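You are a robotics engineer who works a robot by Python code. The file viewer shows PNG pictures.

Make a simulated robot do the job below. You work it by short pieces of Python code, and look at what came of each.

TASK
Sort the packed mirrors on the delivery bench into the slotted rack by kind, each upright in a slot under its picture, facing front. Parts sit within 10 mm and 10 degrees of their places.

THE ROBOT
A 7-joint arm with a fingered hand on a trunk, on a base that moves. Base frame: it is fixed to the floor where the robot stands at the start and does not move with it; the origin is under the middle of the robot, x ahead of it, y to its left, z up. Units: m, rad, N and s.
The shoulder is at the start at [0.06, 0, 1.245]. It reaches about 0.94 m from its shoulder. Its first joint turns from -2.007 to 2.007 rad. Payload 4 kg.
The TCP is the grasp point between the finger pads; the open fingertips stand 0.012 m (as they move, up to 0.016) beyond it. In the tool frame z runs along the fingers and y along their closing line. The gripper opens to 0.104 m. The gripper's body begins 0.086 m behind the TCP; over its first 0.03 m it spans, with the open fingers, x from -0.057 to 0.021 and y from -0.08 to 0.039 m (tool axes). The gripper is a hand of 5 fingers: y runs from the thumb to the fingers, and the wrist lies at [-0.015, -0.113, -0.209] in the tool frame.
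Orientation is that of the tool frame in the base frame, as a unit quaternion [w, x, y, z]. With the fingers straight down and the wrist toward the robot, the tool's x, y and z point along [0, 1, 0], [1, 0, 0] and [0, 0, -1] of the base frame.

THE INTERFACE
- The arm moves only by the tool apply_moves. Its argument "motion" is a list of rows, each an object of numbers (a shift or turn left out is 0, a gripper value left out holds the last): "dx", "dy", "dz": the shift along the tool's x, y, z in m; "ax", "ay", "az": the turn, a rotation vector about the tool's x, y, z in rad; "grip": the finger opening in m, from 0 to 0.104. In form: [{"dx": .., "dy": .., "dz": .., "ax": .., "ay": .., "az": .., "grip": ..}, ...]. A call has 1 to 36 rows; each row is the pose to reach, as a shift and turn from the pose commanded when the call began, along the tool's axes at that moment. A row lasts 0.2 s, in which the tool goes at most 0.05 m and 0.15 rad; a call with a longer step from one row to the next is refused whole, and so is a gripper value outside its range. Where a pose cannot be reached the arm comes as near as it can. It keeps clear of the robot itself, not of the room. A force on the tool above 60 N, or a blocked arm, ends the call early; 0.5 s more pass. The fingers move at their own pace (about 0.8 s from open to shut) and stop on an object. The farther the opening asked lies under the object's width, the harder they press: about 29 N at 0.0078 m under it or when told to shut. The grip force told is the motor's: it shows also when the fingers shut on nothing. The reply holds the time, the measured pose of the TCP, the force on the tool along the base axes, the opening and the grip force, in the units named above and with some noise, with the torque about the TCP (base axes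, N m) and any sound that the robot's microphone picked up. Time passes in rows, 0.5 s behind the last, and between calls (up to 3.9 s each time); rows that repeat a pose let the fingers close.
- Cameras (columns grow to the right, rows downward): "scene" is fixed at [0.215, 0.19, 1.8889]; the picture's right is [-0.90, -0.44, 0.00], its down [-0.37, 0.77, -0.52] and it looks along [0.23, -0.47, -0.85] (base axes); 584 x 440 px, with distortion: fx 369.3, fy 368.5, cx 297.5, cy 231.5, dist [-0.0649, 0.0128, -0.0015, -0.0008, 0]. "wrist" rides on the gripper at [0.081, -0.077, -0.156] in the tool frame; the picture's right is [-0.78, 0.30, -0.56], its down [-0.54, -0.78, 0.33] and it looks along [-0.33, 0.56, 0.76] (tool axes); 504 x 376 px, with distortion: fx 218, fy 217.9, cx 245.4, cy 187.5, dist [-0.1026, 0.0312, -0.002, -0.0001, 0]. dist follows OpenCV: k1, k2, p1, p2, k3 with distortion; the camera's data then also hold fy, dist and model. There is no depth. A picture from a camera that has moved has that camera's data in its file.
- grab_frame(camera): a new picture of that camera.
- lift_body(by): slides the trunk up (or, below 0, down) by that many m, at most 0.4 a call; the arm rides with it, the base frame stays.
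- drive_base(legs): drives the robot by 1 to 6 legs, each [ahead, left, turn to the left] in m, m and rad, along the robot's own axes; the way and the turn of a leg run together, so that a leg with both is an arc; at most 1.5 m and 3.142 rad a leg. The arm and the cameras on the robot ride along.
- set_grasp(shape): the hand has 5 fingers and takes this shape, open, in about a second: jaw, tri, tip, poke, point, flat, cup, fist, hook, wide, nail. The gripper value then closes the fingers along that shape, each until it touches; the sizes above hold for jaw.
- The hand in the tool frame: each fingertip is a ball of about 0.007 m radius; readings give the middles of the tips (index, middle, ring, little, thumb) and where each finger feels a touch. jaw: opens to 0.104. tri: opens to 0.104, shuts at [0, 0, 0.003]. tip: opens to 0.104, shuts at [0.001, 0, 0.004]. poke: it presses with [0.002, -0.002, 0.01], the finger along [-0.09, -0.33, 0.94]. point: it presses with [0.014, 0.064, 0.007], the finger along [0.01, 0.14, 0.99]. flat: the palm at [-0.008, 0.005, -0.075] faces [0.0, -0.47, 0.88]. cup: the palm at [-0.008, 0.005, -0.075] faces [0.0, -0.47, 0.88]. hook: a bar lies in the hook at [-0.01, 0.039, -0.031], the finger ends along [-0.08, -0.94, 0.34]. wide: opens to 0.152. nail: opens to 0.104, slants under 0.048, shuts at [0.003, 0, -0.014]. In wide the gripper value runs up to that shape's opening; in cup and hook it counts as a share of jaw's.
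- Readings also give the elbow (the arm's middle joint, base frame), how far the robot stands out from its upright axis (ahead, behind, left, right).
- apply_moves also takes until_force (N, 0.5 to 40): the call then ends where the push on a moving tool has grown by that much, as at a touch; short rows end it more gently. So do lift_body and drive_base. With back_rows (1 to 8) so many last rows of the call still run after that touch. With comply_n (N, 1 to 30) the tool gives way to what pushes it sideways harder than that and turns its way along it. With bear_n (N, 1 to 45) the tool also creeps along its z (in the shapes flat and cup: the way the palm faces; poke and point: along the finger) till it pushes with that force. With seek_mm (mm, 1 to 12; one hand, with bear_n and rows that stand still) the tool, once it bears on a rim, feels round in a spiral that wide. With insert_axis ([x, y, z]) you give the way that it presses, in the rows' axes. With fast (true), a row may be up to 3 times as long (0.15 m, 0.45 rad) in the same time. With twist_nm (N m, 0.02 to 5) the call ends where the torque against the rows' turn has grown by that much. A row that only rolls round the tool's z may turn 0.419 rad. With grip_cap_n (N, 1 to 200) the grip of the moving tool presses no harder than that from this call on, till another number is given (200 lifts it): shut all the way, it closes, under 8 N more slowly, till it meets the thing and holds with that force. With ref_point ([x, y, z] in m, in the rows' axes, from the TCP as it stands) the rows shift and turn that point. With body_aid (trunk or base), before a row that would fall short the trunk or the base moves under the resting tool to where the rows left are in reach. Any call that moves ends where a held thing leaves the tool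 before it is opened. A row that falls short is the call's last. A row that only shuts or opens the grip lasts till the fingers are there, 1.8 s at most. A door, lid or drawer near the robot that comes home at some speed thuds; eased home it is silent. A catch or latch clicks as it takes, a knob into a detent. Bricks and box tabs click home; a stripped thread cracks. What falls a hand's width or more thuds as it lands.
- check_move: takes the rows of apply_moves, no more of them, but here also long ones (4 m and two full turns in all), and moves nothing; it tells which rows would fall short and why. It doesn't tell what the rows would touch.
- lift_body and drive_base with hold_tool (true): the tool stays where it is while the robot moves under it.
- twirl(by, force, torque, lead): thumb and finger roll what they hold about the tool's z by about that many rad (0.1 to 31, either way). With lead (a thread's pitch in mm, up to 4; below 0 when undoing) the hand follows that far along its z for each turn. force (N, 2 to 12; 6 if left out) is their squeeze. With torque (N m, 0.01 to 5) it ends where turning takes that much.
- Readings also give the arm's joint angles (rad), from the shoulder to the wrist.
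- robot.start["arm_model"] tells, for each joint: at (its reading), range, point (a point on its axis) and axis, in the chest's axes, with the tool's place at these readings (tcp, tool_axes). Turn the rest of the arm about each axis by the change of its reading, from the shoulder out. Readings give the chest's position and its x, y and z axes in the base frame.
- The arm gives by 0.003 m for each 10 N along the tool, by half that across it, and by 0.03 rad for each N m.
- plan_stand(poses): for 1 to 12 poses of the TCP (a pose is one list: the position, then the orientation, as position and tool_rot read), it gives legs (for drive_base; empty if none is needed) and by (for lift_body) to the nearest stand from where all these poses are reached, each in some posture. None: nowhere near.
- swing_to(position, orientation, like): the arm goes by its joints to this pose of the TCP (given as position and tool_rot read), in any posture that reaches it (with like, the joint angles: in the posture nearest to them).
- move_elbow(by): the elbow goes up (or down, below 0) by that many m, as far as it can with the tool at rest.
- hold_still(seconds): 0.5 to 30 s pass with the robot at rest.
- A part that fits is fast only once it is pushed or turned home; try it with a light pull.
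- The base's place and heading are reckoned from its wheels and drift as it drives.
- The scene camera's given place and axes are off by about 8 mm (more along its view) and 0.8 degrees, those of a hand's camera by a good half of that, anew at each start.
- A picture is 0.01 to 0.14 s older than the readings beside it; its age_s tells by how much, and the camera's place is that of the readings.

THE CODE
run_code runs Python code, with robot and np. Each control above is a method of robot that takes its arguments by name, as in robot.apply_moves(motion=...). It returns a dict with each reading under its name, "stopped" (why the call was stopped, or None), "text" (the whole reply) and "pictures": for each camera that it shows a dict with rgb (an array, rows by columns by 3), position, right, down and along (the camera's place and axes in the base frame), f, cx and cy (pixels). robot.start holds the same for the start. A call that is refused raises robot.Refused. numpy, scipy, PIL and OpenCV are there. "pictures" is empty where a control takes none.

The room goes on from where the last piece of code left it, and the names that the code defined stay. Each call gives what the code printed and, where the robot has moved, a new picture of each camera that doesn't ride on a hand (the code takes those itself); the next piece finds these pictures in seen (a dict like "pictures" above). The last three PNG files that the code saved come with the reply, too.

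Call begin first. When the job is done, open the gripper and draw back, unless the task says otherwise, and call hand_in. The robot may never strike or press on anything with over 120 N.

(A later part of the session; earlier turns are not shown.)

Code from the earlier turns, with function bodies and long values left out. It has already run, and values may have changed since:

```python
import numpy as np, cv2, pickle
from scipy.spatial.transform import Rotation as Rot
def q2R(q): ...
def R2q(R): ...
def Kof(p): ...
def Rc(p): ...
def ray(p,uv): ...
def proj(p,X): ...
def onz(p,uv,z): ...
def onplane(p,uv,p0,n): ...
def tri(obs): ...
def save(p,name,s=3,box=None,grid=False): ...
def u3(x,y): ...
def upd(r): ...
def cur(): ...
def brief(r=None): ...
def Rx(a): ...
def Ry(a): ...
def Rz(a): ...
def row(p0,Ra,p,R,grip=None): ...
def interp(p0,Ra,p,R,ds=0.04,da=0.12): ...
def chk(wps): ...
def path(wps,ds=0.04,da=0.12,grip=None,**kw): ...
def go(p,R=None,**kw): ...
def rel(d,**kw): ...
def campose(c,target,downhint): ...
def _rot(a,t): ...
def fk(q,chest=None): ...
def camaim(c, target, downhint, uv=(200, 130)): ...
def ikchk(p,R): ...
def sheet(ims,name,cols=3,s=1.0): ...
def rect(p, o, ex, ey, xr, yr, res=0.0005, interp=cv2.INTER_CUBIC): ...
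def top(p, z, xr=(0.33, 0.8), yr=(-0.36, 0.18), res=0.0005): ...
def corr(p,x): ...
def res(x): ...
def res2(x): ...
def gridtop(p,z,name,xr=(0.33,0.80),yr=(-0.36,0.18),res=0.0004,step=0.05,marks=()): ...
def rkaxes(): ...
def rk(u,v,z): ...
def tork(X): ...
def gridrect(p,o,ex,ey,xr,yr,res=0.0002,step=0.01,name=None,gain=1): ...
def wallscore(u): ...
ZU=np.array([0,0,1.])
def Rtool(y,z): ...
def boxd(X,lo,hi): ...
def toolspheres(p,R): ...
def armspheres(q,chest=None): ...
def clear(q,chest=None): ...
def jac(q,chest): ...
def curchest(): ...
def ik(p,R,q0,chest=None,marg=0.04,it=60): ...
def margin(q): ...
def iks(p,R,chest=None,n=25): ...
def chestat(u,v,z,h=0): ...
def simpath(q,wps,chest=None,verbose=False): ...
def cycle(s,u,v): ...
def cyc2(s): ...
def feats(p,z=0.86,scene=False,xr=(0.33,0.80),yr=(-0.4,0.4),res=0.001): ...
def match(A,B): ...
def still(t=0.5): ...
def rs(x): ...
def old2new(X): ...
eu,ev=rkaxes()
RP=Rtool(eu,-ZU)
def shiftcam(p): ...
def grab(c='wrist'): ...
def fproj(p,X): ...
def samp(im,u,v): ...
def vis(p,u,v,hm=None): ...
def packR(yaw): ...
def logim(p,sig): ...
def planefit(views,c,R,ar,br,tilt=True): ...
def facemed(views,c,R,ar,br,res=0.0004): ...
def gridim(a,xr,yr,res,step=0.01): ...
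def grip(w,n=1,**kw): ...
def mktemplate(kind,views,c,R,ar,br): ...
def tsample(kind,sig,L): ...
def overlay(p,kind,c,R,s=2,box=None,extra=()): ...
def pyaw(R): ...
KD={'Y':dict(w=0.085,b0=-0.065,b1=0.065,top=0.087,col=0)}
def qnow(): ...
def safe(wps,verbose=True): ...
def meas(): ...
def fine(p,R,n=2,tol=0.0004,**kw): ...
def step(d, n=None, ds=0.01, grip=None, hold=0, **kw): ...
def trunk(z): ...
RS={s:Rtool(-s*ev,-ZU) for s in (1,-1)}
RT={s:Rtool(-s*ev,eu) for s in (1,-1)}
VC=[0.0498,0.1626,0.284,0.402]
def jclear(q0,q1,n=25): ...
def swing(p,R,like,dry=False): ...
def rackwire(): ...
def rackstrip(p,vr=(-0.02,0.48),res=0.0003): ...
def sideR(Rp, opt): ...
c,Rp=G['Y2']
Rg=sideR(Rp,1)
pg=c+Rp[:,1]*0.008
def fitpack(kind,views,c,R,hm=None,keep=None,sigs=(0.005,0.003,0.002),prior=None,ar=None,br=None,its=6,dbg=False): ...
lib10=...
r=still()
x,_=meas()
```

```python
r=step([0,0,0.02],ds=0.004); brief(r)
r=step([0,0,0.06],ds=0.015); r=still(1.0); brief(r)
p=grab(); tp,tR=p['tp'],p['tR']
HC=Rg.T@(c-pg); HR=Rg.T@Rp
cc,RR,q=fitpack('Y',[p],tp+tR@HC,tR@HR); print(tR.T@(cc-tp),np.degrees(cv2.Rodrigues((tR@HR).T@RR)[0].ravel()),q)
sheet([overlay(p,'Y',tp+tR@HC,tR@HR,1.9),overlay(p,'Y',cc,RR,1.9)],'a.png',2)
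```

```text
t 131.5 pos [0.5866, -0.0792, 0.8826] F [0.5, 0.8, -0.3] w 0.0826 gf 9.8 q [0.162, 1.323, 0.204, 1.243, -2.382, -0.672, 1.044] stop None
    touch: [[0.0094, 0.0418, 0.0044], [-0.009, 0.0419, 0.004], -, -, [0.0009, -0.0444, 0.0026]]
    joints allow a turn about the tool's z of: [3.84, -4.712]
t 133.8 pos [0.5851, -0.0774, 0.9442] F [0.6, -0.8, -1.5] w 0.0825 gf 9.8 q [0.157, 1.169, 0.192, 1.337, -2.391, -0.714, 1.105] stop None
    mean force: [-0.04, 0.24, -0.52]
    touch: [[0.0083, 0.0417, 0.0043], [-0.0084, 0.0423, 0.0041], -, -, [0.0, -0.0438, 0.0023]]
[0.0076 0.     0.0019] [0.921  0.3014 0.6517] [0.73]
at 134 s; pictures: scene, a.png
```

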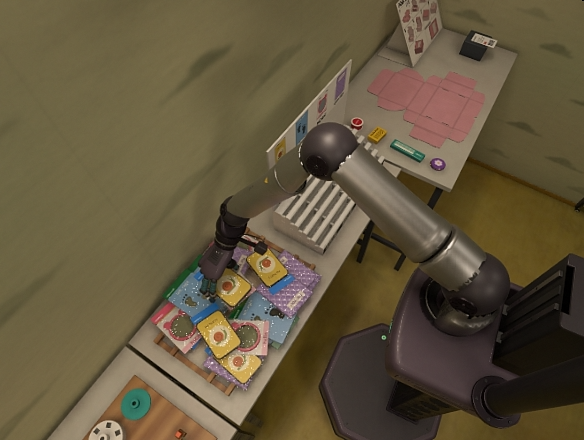

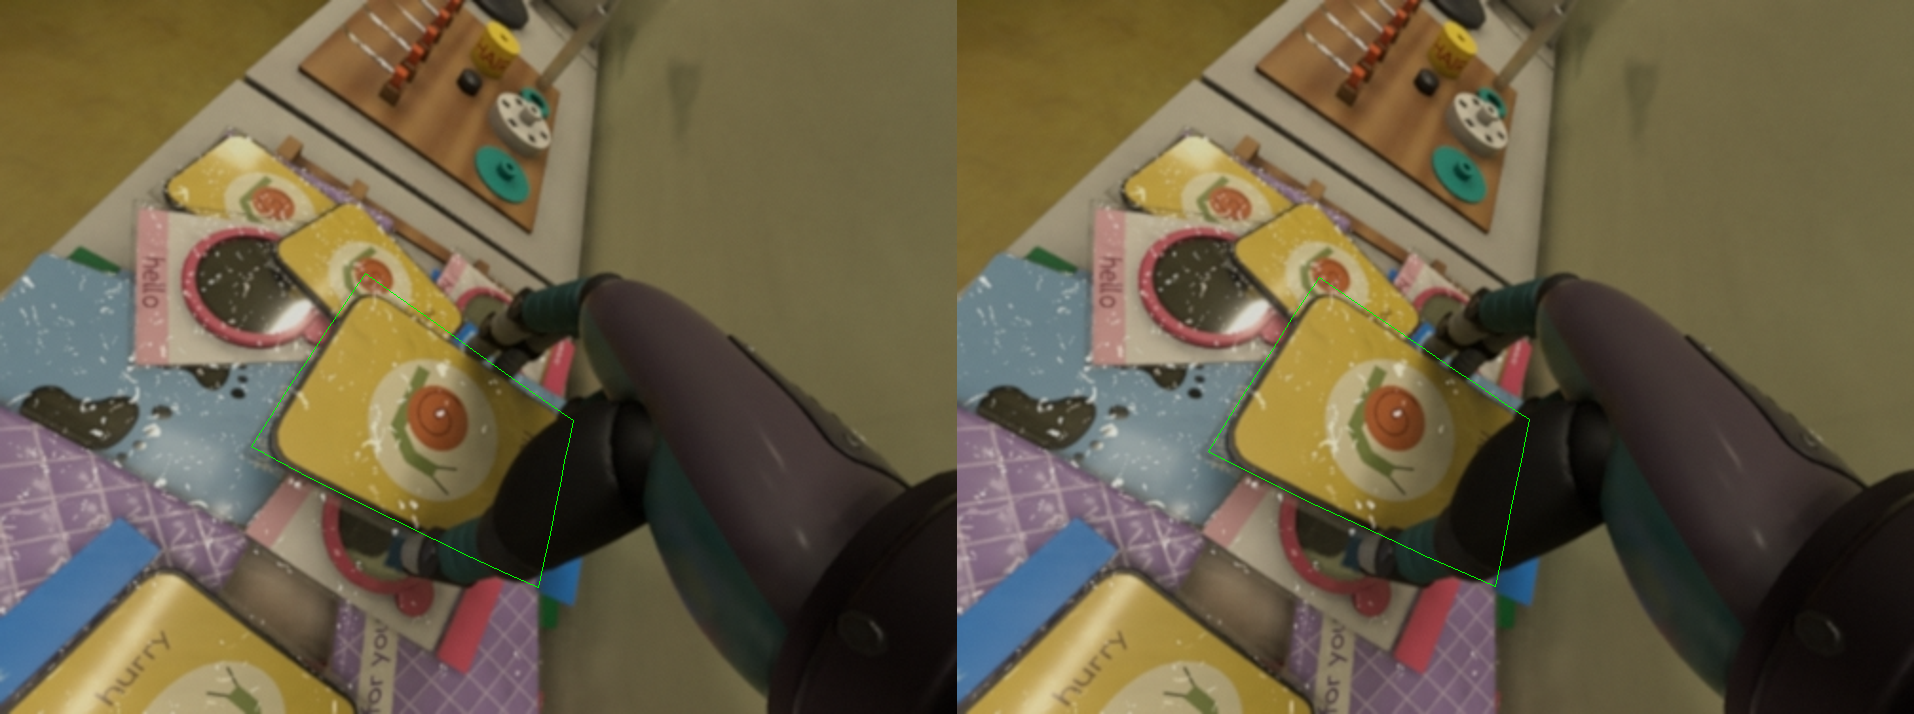

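```python
RU=np.stack([ev,ZU,-eu],1)
def slot(i,j): return np.array([0.0005+0.0323*i,VC[j],0.812+0.018*i])
HC=tR.T@(cc-tp); HR=tR.T@RR
def inhand(kind,HC,HR,**kw):
    p=grab(); tp,tR=p['tp'],p['tR']
    cc,RR,q=fitpack(kind,[p],tp+tR@HC,tR@HR,**kw)
    print('inhand',tR.T@(cc-tp),'rot',np.degrees(cv2.Rodrigues((tR@HR).T@RR)[0].ravel()).round(1),q)
    return tR.T@(cc-tp),tR.T@RR,p
def toolfor(c,Rp,HC,HR):
    R=Rp@HR.T; return c-R@HC,R
KD['Y'].update(t=0.0085,b0=-0.066)
def uprightc(kind,i,j,h,du=0,dv=0):
    s=slot(i,j); return rk(s[0]-KD[kind]['t']/2+du,s[1]+dv,s[2]+h-KD[kind]['b0'])
W=[(np.r_[tp[:2],1.03],tR),(rk(0.02,-0.15,1.03),RS[1]),(rk(0.0,0.16,1.03),RS[1]),toolfor(uprightc('Y',0,1,0.11),RU,HC,HR)]
o,t=safe(W)
if 'every' in t:
    brief(path(W,ds=0.03,da=0.09)); still(); HC,HR,p=inhand('Y',HC,HR)
    T=toolfor(uprightc('Y',0,1,0.045),RU,HC,HR); brief(go(*T,ds=0.02)); fine(*T); still(); HC,HR,p2=inhand('Y',HC,HR)
    cc=p2['tp']+p2['tR']@HC; RR=p2['tR']@HR; print('bottom mid',tork(cc+RR@[0,-0.066,-0.00425]),np.degrees(cv2.Rodrigues(RU.T@RR)[0].ravel()))
    sheet([overlay(x,'Y',x['tp']+x['tR']@HC,x['tR']@HR,1.9,extra=rackwire()[:4]) for x in (p,p2)],'a.png',2)
```

```text
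q [ 0.14  0.98  0.16  1.4  -2.42 -0.81  1.21] m 0.44 e 0.000 jump 0.07 (0.123, 'board', 18) elb [-0.1  -0.13  1.49]
  q [ 0.48  0.81  0.17  1.79 -2.45 -0.86  0.79] m 0.41 e 0.000 jump 0.07 (0.081, 'board', 18) elb [-0.15 -0.05  1.53]
  q [ 0.88  1.07 -0.03  1.19 -2.68 -1.4   0.57] m 0.18 e 0.000 jump 0.09 (0.087, 'board', 4) elb [-0.17  0.08  1.46]
  q [ 1.66  1.52  0.51  1.42 -2.29 -1.29 -1.08] m 0.22 e 0.000 jump 0.12 (0.113, 'table', 0) elb [-0.38  0.21  1.31]
  check: every row is in reach
t 143.6 pos [0.4006, -0.5134, 0.9954] F [0.6, 0.6, -0.2] w 0.0824 gf 10.1 q [1.504, 1.45, 0.304, 1.429, -2.075, -1.414, -1.18] stop None
    touch: [[0.0089, 0.0416, 0.0037], [-0.0086, 0.0421, 0.0044], -, -, [0.0003, -0.044, 0.0024]]
    joints allow a turn about the tool's z of: [6.283, -1.222]
inhand [0.0067 0.0008 0.0037] rot [0.3 0.8 0.5] [0.62]
t 145.4 pos [0.3977, -0.517, 0.9298] F [-0.9, 0.7, -0.5] w 0.0814 gf 9.9 q [1.477, 1.621, 0.269, 1.264, -2.077, -1.445, -1.197] stop None
    touch: [[0.0086, 0.042, 0.0043], [-0.0076, 0.0424, 0.004], -, -, [-0.0005, -0.0441, 0.0023]]
    joints allow a turn about the tool's z of: [1.222, -1.222]
inhand [0.0072 0.0002 0.0025] rot [ 0.1 -0.6 -0.4] [0.65]
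bottom mid [-0.0002  0.163   0.857 ] [ 0.0994 -0.4068 -0.3813]
at 147 s; pictures: scene, a.png
```

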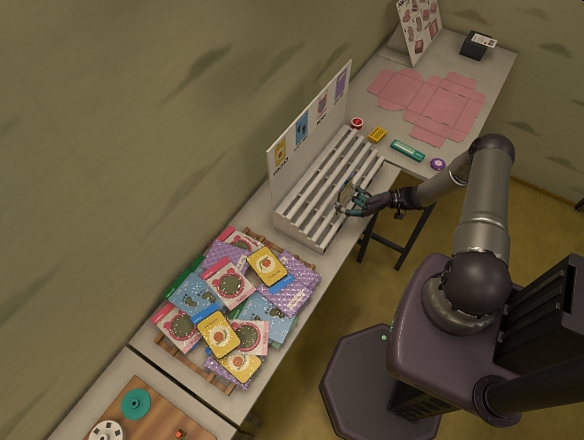

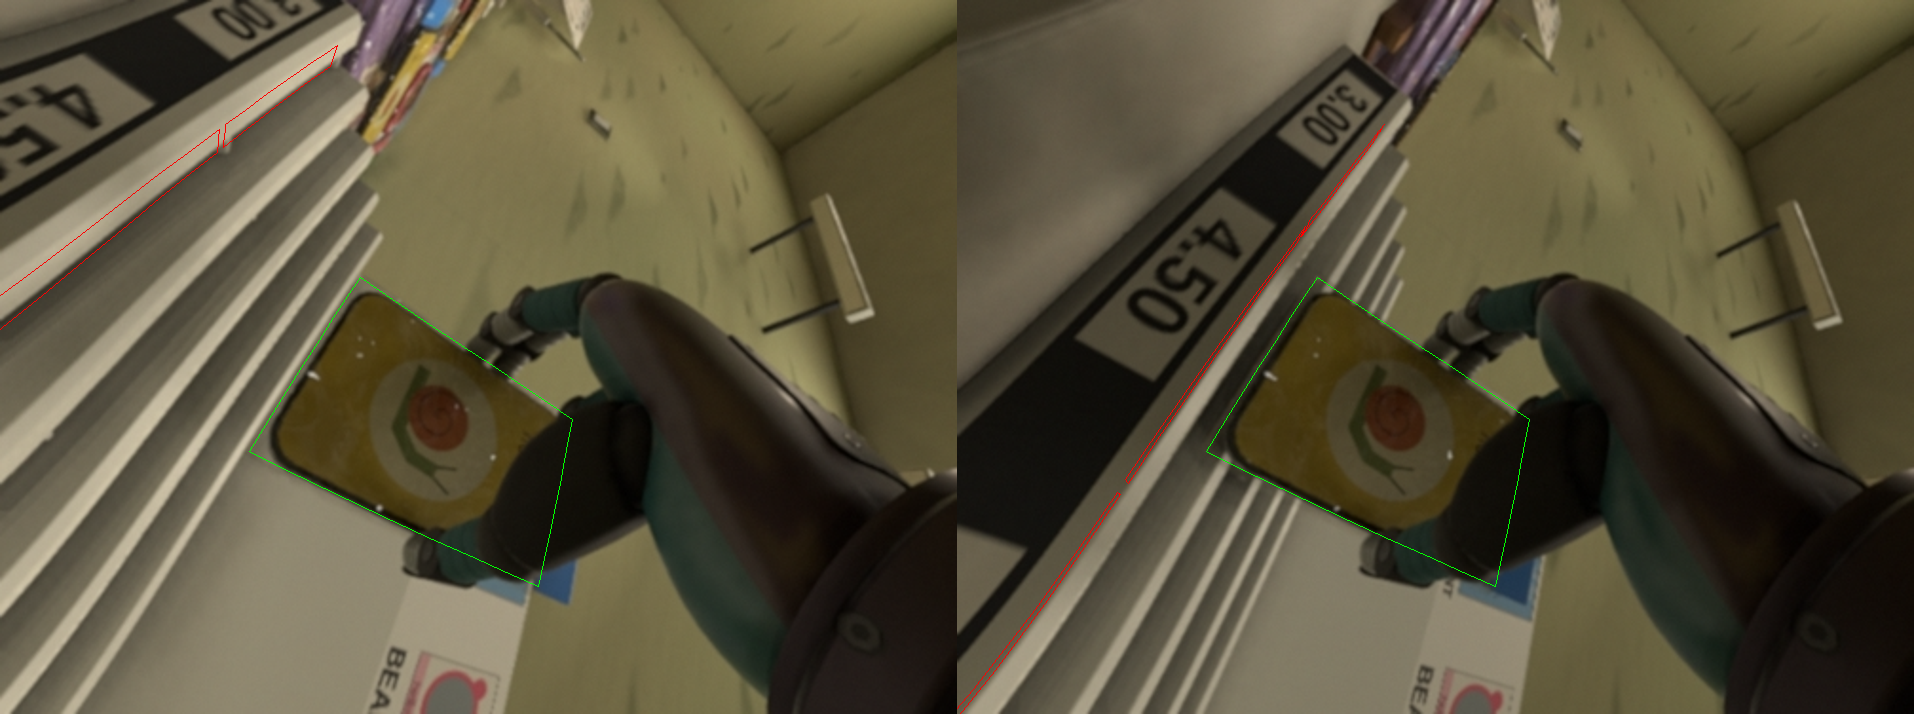

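```python
def bottom(kind,HC,HR):
    tp,tR=meas(); return tork(tp+tR@(HC+HR@[0,KD[kind]['b0'],-KD[kind]['t']/2]))
step(eu*0.0015,n=1)
r=step([0,0,-0.05],ds=0.002,until_force=2.0); brief(r); print(bottom('Y',HC,HR),r['ft_torque'])
p=grab(); overlay(p,'Y',p['tp']+p['tR']@HC,p['tR']@HR,2).save('a.png')
```

```text
t 153.1 pos [0.3987, -0.5157, 0.8856] F [-0.4, -0.2, 0.7] w 0.0822 gf 10.0 q [1.457, 1.749, 0.262, 1.122, -2.089, -1.463, -1.19] stop stopped in row 24: the force on the tool changed by as much as was asked; the commanded pose now lies on the row's line, as far along as the tool got
    touch: [[0.009, 0.0414, 0.0043], [-0.0096, 0.0438, 0.0036], -, -, [-0.0008, -0.0442, 0.0021]]
    joints allow a turn about the tool's z of: [0.698, -1.222]
    stopped in row 24: the force on the tool changed by as much as was asked; the commanded pose now lies on the row's line, as far along as the tool got
[0.0027 0.1635 0.814 ] [-0.03, 0.0, 0.0]
at 153 s; pictures: scene, a.png
```

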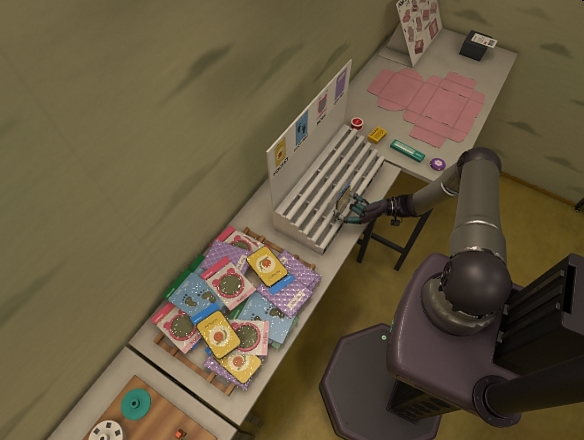

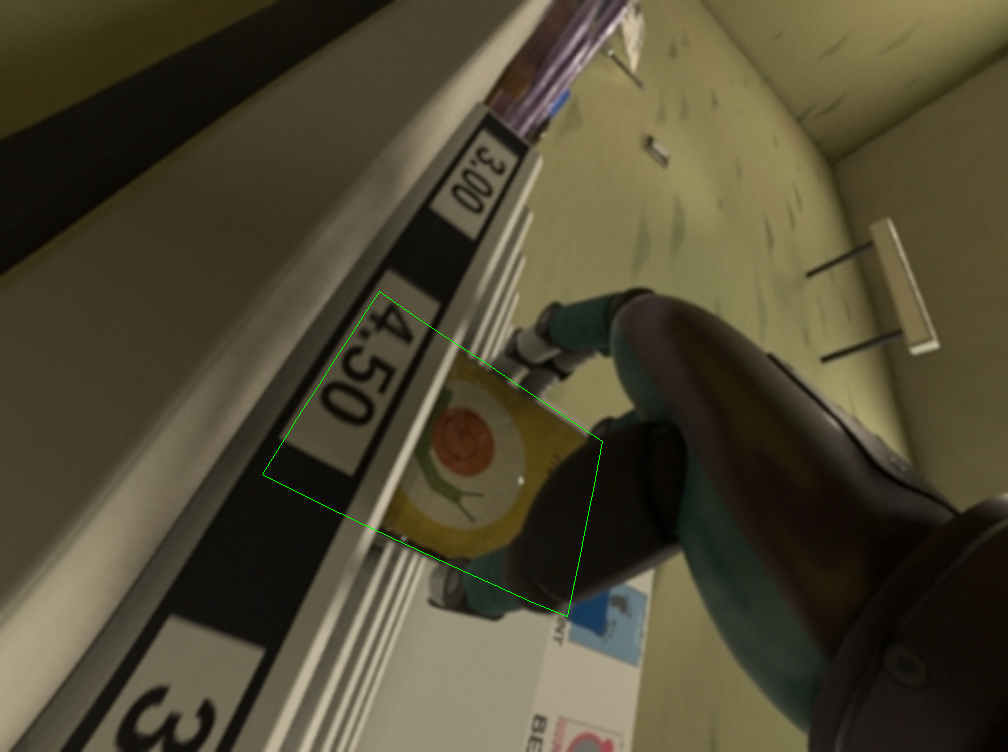

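```python
brief(grip(0.10)); brief(step(-eu*0.05,ds=0.01,until_force=4))
W=[(rk(-0.06,0.16,1.05),RT[1]),(rk(0,0.16,1.05),RP)]
o,t=safe(W)
brief(path(W[:1])); still(); a=grab(); brief(path(W[1:])); still(); b=grab()
cc,RR,q=fitpack('Y',[a,b],uprightc('Y',0,1,0.002),RU,br=(-0.03,0.065)); print(tork(cc),np.degrees(cv2.Rodrigues(RU.T@RR)[0].ravel()),q)
sheet([overlay(x,'Y',cc,RR,1.9) for x in (a,b)],'a.png',2)
```

```text
t 154.3 pos [0.3988, -0.5157, 0.8857] F [-0.2, -0.6, 0.3] w 0.0963 gf 0.0 q [1.457, 1.749, 0.262, 1.122, -2.089, -1.463, -1.19] stop None
    mean force: [0.13, -0.01, 0.32]
    joints allow a turn about the tool's z of: [0.698, -1.222]
t 157.4 pos [0.3488, -0.51, 0.8866] F [0.2, 0.0, 0.8] w 0.0959 gf 0.0 q [1.527, 1.728, 0.197, 1.183, -2.119, -1.513, -1.251] stop None
    joints allow a turn about the tool's z of: [0.698, -1.396]
  q [ 1.58  1.27  0.24  1.61 -2.1  -1.5  -1.23] m 0.38 e 0.000 jump 0.09 (0.102, 'table', 2) elb [-0.36  0.19  1.39]
  q [ 1.11  0.73  0.2   1.86 -1.91 -0.37  1.13] m 0.38 e 0.000 jump 0.30 (0.141, 'board', 2) elb [-0.27  0.06  1.55]
  check: every row is in reach
t 159.0 pos [0.3483, -0.5086, 1.0491] F [0.1, 0.4, 0.1] w 0.0959 gf 0.0 q [1.581, 1.269, 0.243, 1.607, -2.096, -1.501, -1.213] stop None
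    joints allow a turn about the tool's z of: [4.363, -1.396]
t 164.0 pos [0.4061, -0.5127, 1.05] F [0.4, -0.6, 0.5] w 0.0959 gf 0.0 q [1.091, 0.717, 0.182, 1.857, -1.904, -0.38, 1.131] stop None
    joints allow a turn about the tool's z of: [0.175, -5.236]
[-0.0045  0.1642  0.8792] [-2.0414 -3.3586  0.1628] [0.64 0.45]
at 165 s; pictures: scene, a.png
```

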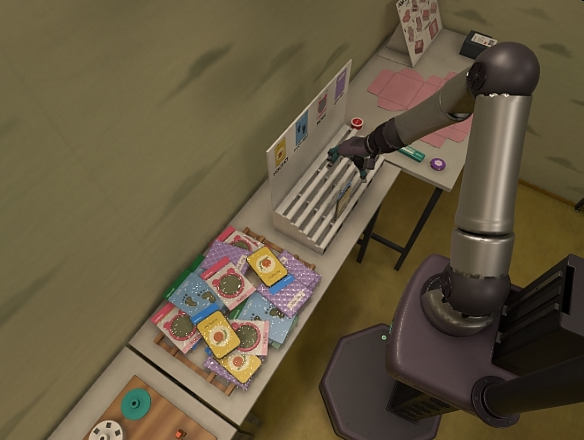

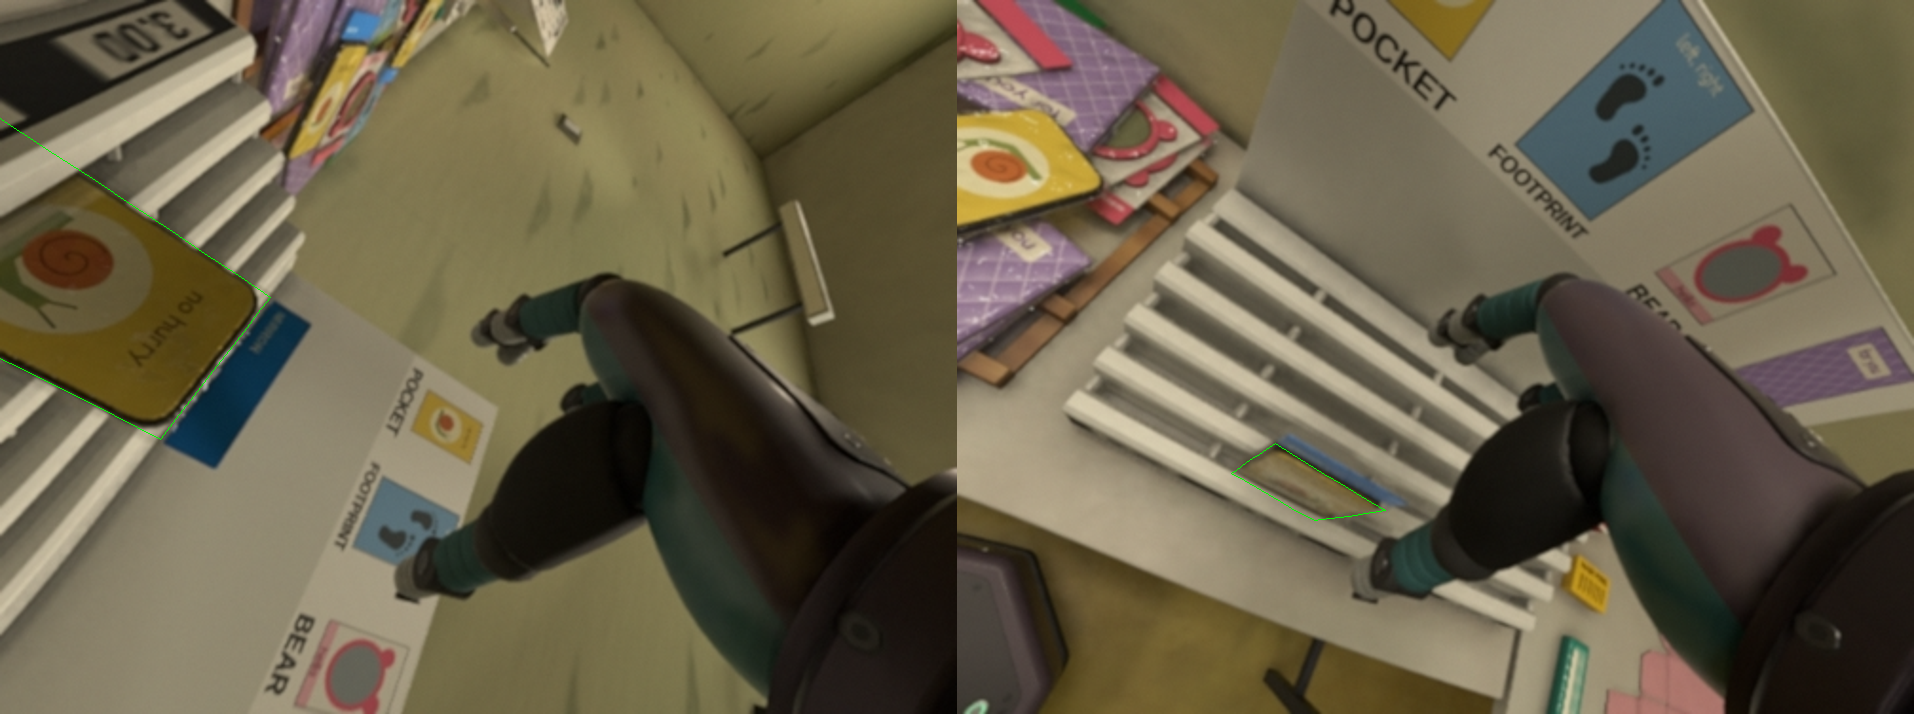

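```python
def us(x,y,s): return ((x+.5)/s-.5,(y+.5)/s-.5)
for A,B in [((311,323),(328,435)),((216,468),(451,503))]:
    X,e=tri([(a,us(*A,1.9)),(b,us(*B,1.9))]); print(tork(X),e)
grip(0.016)
W=[(rk(0.09,0.08,1.04),RP)]; safe(W); brief(path(W))
r=step(eu*0.045,ds=0.002,until_force=1.5); brief(r); print(tork(meas()[0]),r['ft_torque'])
save(grab('scene'),'a.png',5,(240,80,420,240))
brief(step(-eu*0.03))
```

```text
[0.0006 0.1212 0.9679] [0.4 0.4]
[-0.0006  0.2069  0.969 ] [0.6 0.4]
  q [ 0.87  0.78  0.26  1.79 -1.82 -0.19  1.24] m 0.80 e 0.000 jump 0.05 (0.051, 'board', 2) elb [-0.21  0.03  1.54]
  check: every row is in reach
t 168.1 pos [0.5025, -0.4412, 1.0382] F [-0.1, -0.3, 0.8] w 0.0164 gf 0.0 q [0.894, 0.784, 0.286, 1.801, -1.808, -0.173, 1.218] stop None
    joints allow a turn about the tool's z of: [3.665, -5.585]
t 171.2 pos [0.5241, -0.442, 1.0393] F [0.3, -0.4, -0.7] w 0.0159 gf 0.1 q [0.787, 0.796, 0.188, 1.735, -1.868, -0.218, 1.346] stop stopped in row 13: the force on the tool changed by as much as was asked; the commanded pose now lies on the row's line, as far along as the tool got
    joints allow a turn about the tool's z of: [3.316, -5.585]
    stopped in row 13: the force on the tool changed by as much as was asked; the commanded pose now lies on the row's line, as far along as the tool got
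[0.1107 0.079  1.0409] [0.01, 0.02, -0.02]
t 172.3 pos [0.4939, -0.4409, 1.0415] F [-0.4, -0.1, 0.9] w 0.0161 gf 0.0 q [0.911, 0.768, 0.29, 1.827, -1.763, -0.178, 1.161] stop None
    joints allow a turn about the tool's z of: [3.665, -5.411]
at 172 s; pictures: scene, a.png
```

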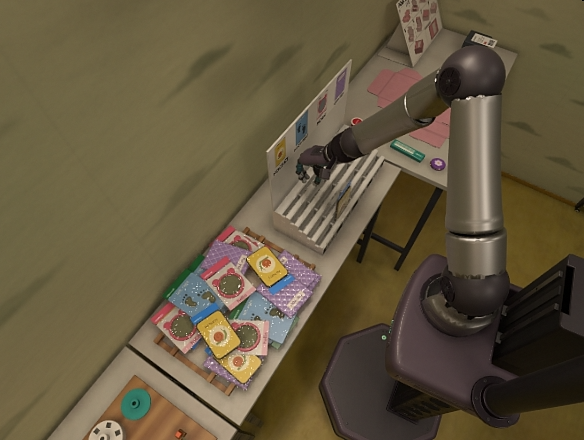

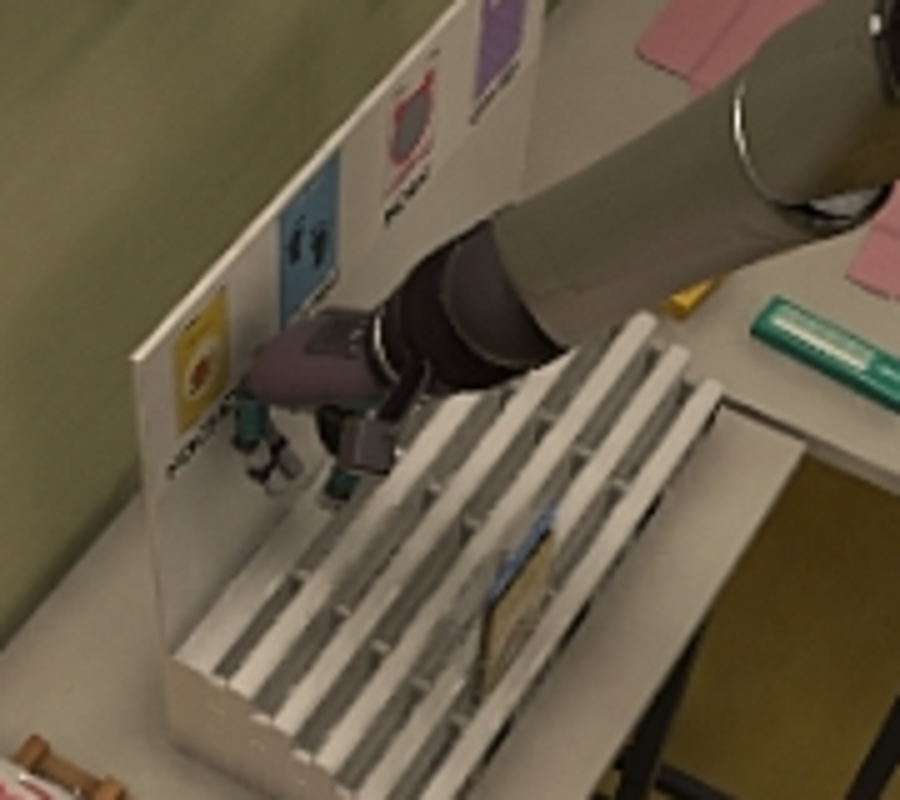

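```python
grip(0.004)
step(eu*0.02)
r=step(eu*0.033,ds=0.0015,until_force=3); brief(r); r=still(); brief(r); print(tork(meas()[0]),r['ft_torque'])
brief(step(-eu*0.03))
```

```text
t 177.4 pos [0.5297, -0.4444, 1.0396] F [-2.2, 1.3, -0.5] w 0.0028 gf 0.1 q [0.754, 0.805, 0.154, 1.716, -1.862, -0.236, 1.358] stop stopped in row 13: the force on the tool changed by as much as was asked; the commanded pose now lies on the row's line, as far along as the tool got
    touch: [-, [-0.0078, 0.047, -0.0312], -, -, -]
    joints allow a turn about the tool's z of: [3.142, -5.585]
    stopped in row 13: the force on the tool changed by as much as was asked; the commanded pose now lies on the row's line, as far along as the tool got
t 177.9 pos [0.5295, -0.4444, 1.0398] F [-3.3, 2.0, -1.0] w 0.0029 gf 0.1 q [0.754, 0.803, 0.154, 1.716, -1.862, -0.236, 1.356] stop None
    mean force: [-2.77, 1.24, -0.18]
    touch: [-, [-0.0088, 0.0465, -0.0306], -, -, -]
[0.1154 0.0792 1.0389] [-0.02, -0.08, 0.01]
t 178.9 pos [0.5022, -0.441, 1.0401] F [0.6, -0.4, -0.3] w 0.0029 gf 0.0 q [0.859, 0.771, 0.236, 1.803, -1.765, -0.204, 1.194] stop None
    joints allow a turn about the tool's z of: [0.0, -5.411]
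at 179 s; pictures: scene
```

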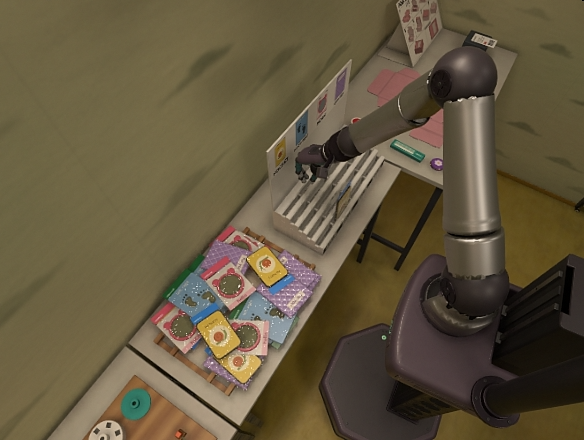

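```python
grip(0.03)
T=rk(0.0,0.164,0.961)
brief(go(T+[0,0,0.07],RP)); brief(go(T+[0,0,0.025],RP,ds=0.02)); fine(T+[0,0,0.025],RP)
brief(step([0,0,-0.025],ds=0.004,until_force=2.5)); print(tork(meas()[0]))
a=grab()
r=grip(0.0,1,grip_cap_n=10); r=still(); brief(r); print(r['fingertips'])
b=grab(); sheet([a,b],'a.png',2,1.9)
```

```text
t 181.2 pos [0.4052, -0.5169, 1.0305] F [-0.3, 0.9, -0.4] w 0.0285 gf 0.0 q [1.098, 0.77, 0.171, 1.847, -1.826, -0.386, 1.03] stop None
    joints allow a turn about the tool's z of: [0.175, -5.236]
t 182.3 pos [0.4031, -0.516, 0.9862] F [-0.1, 0.2, -0.6] w 0.0285 gf 0.0 q [1.161, 0.897, 0.25, 1.817, -1.695, -0.318, 0.826] stop None
    joints allow a turn about the tool's z of: [0.0, -5.236]
t 185.3 pos [0.4041, -0.5147, 0.9609] F [0.6, 0.4, 0.3] w 0.0285 gf 0.0 q [1.196, 0.974, 0.293, 1.796, -1.593, -0.281, 0.677] stop None
    joints allow a turn about the tool's z of: [0.0, -5.236]
[-0.0012  0.1635  0.9621]
t 187.4 pos [0.4042, -0.5149, 0.961] F [0.9, -0.2, 0.9] w 0.0001 gf 10.1 q [1.196, 0.974, 0.293, 1.796, -1.593, -0.281, 0.675] stop None
    mean force: [0.66, -0.25, 0.37]
    touch: [[0.0086, 0.0014, 0.003], [-0.0076, -0.0003, 0.0053], -, -, [0.0, -0.0006, 0.0036]]
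[[0.009, 0.0067, 0.0029], [-0.0071, 0.0049, 0.0053], [-0.0259, -0.007, -0.0622], [-0.0364, -0.0071, -0.0679], [0.0004, -0.007, 0.0037]]
at 187 s; pictures: scene, a.png
```

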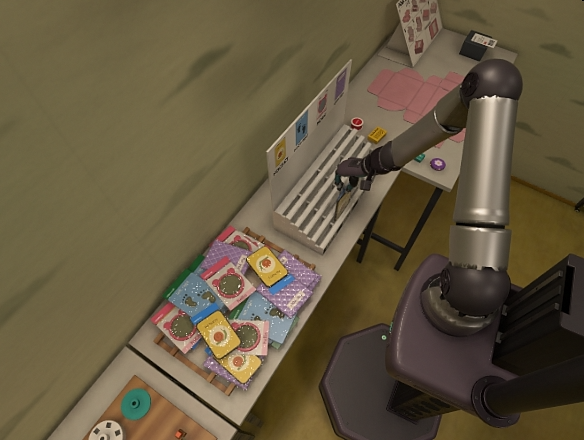

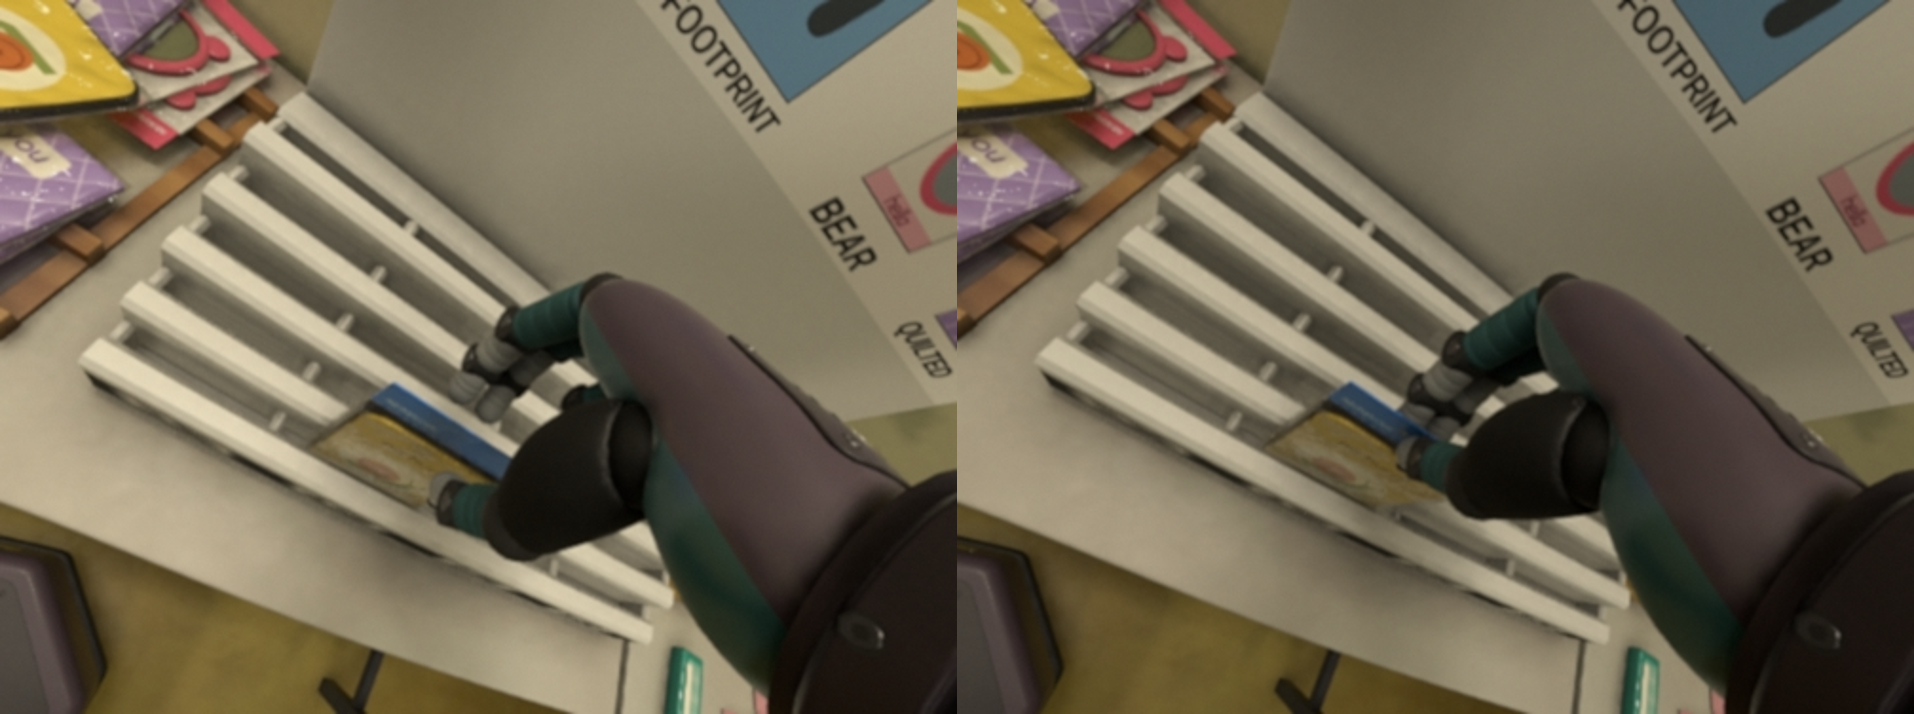

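```python
tp,tR=meas(); c=rk(-0.00425,0.164,0.880); PC=tR.T@(c-tp); PR=tR.T@RU
brief(step([0,0,0.065],ds=0.005)); r=still(1.0); brief(r); print(r['fingertips'])
p=grab(); s_=grab('scene')
overlay(p,'Y',p['tp']+p['tR']@PC,p['tR']@PR,6,(130,160,330,320)).save('a.png')
overlay(s_,'Y',p['tp']+p['tR']@PC,p['tR']@PR,8,(300,140,400,240)).save('b.png')
```

```text
t 190.5 pos [0.4068, -0.5167, 1.0257] F [-0.2, -0.1, -1.0] w 0.0001 gf 10.3 q [1.093, 0.784, 0.168, 1.836, -1.822, -0.386, 1.026] stop None
    touch: [[0.0093, 0.0022, 0.0032], [-0.007, 0.0002, 0.0045], -, -, [-0.0007, -0.0009, 0.0028]]
    joints allow a turn about the tool's z of: [0.175, -5.236]
t 191.5 pos [0.4054, -0.5173, 1.0274] F [0.0, -0.4, -0.2] w 0.0001 gf 9.9 q [1.093, 0.782, 0.169, 1.838, -1.819, -0.384, 1.025] stop None
    mean force: [-0.08, 0.09, -0.79]
    touch: [[0.0091, 0.0019, 0.0033], [-0.0077, -0.0009, 0.0038], -, -, [-0.0005, -0.001, 0.0027]]
[[0.0079, 0.0067, 0.004], [-0.0081, 0.0044, 0.0037], [-0.025, -0.0036, -0.0652], [-0.0367, -0.0061, -0.071], [0.0004, -0.0062, 0.0025]]
at 191 s; pictures: scene, a.png, b.png
```

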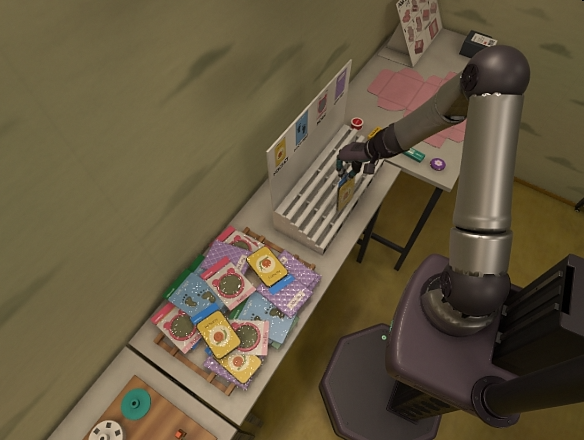

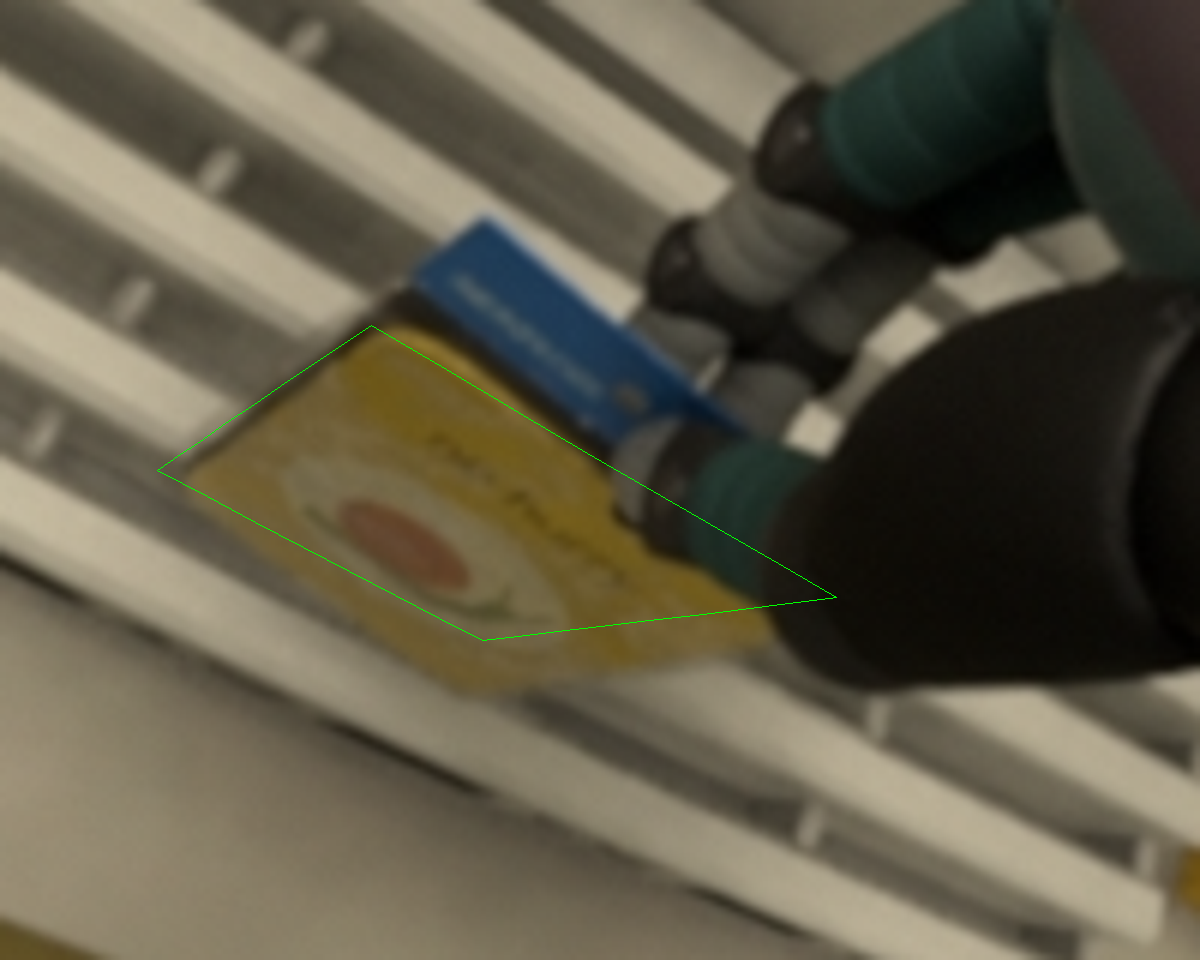

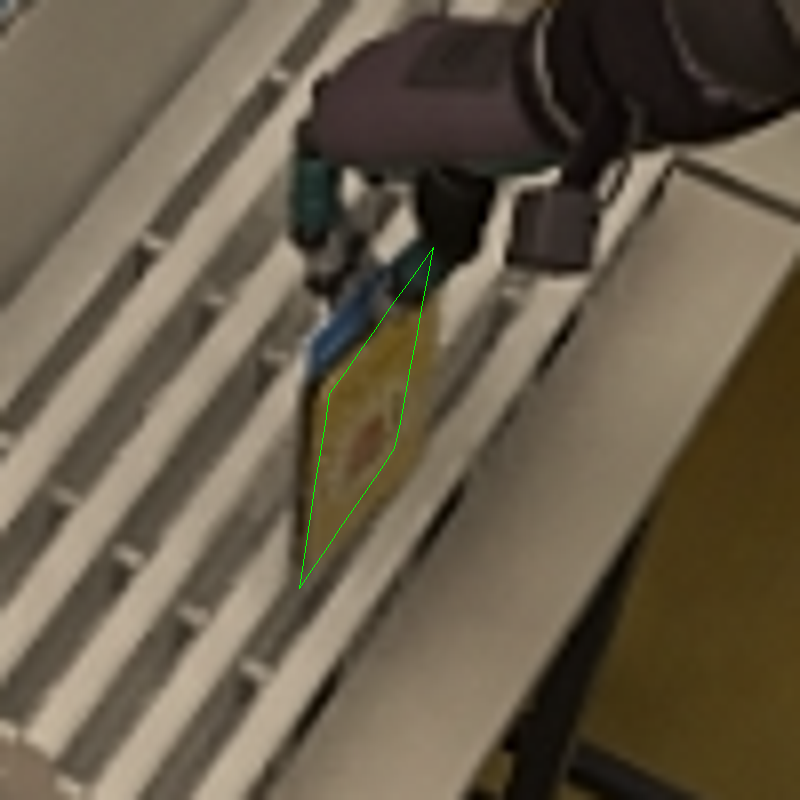

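```python
lib10=lib10.replace("its=6,dbg=False):","its=6,dbg=False,org=(0,0,0)):").replace("L=np.stack([A,B,0*A],-1)\n","L=np.stack([A,B,0*A],-1)-np.array(org)\n").replace("c=np.array(c,float); x=np.zeros(6);","c=np.array(c,float)+R@np.array(org); x=np.zeros(6);").replace("return (*pose(x),np.round(cost,2))","cc,RR=pose(x); return (cc-RR@np.array(org),RR,np.round(cost,2))")
open('lib10.py','w').write(lib10); exec(lib10)
hpin=np.zeros((376,504),np.uint8)
cv2.fillPoly(hpin,[np.array([(230,226),(238,190),(258,168),(320,138),(400,175),(504,240),(504,376),(390,376),(335,280),(268,279),(253,263),(230,249)],np.int32)],255)
ORG=(0,0.0775,-0.00425)
tp,tR=p['tp'],p['tR']; piv=tp+tR@(PC+PR@ORG)
def aboutpiv(piv,R,org,d): 
    R2=R@Rot.from_rotvec(np.radians(d)).as_matrix(); return piv-R2@np.array(org),R2
ims=[]
for vs in ([p],[p,s_]):
  for d in ([0,0,0],[-3,-9,0]):
    cc,RR,q=fitpack('Y',vs,*aboutpiv(piv,tR@PR,ORG,d),hm=hpin,org=ORG,prior=[.001,.001,.001,.2,.2,.03],sigs=(0.008,0.005,0.003,0.002))
    print(tR.T@(cc+RR@ORG-piv),np.degrees(cv2.Rodrigues((tR@PR).T@RR)[0].ravel()).round(1),q,tork(cc+RR@[0,-0.066,-0.00425]))
overlay(p,'Y',cc,RR,6,(130,160,330,320)).save('a.png')
overlay(s_,'Y',cc,RR,8,(300,140,400,240)).save('b.png')
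```

```text
[-0.001  -0.     -0.0005] [ -4.1 -10.2   0.2] [0.51] [-0.0094  0.1637  0.8794]
[-0.001  -0.0001 -0.0005] [ -4.1 -10.2   0.1] [0.51] [-0.0095  0.1637  0.8795]
[-0.0008  0.0004  0.0013] [ -3.7 -10.7   0.2] [0.51 0.45] [-0.008   0.1636  0.8775]
[-0.0008  0.0003  0.0013] [ -3.7 -10.7   0.2] [0.5  0.45] [-0.008   0.1636  0.8775]
at 191 s; pictures: a.png, b.png
```

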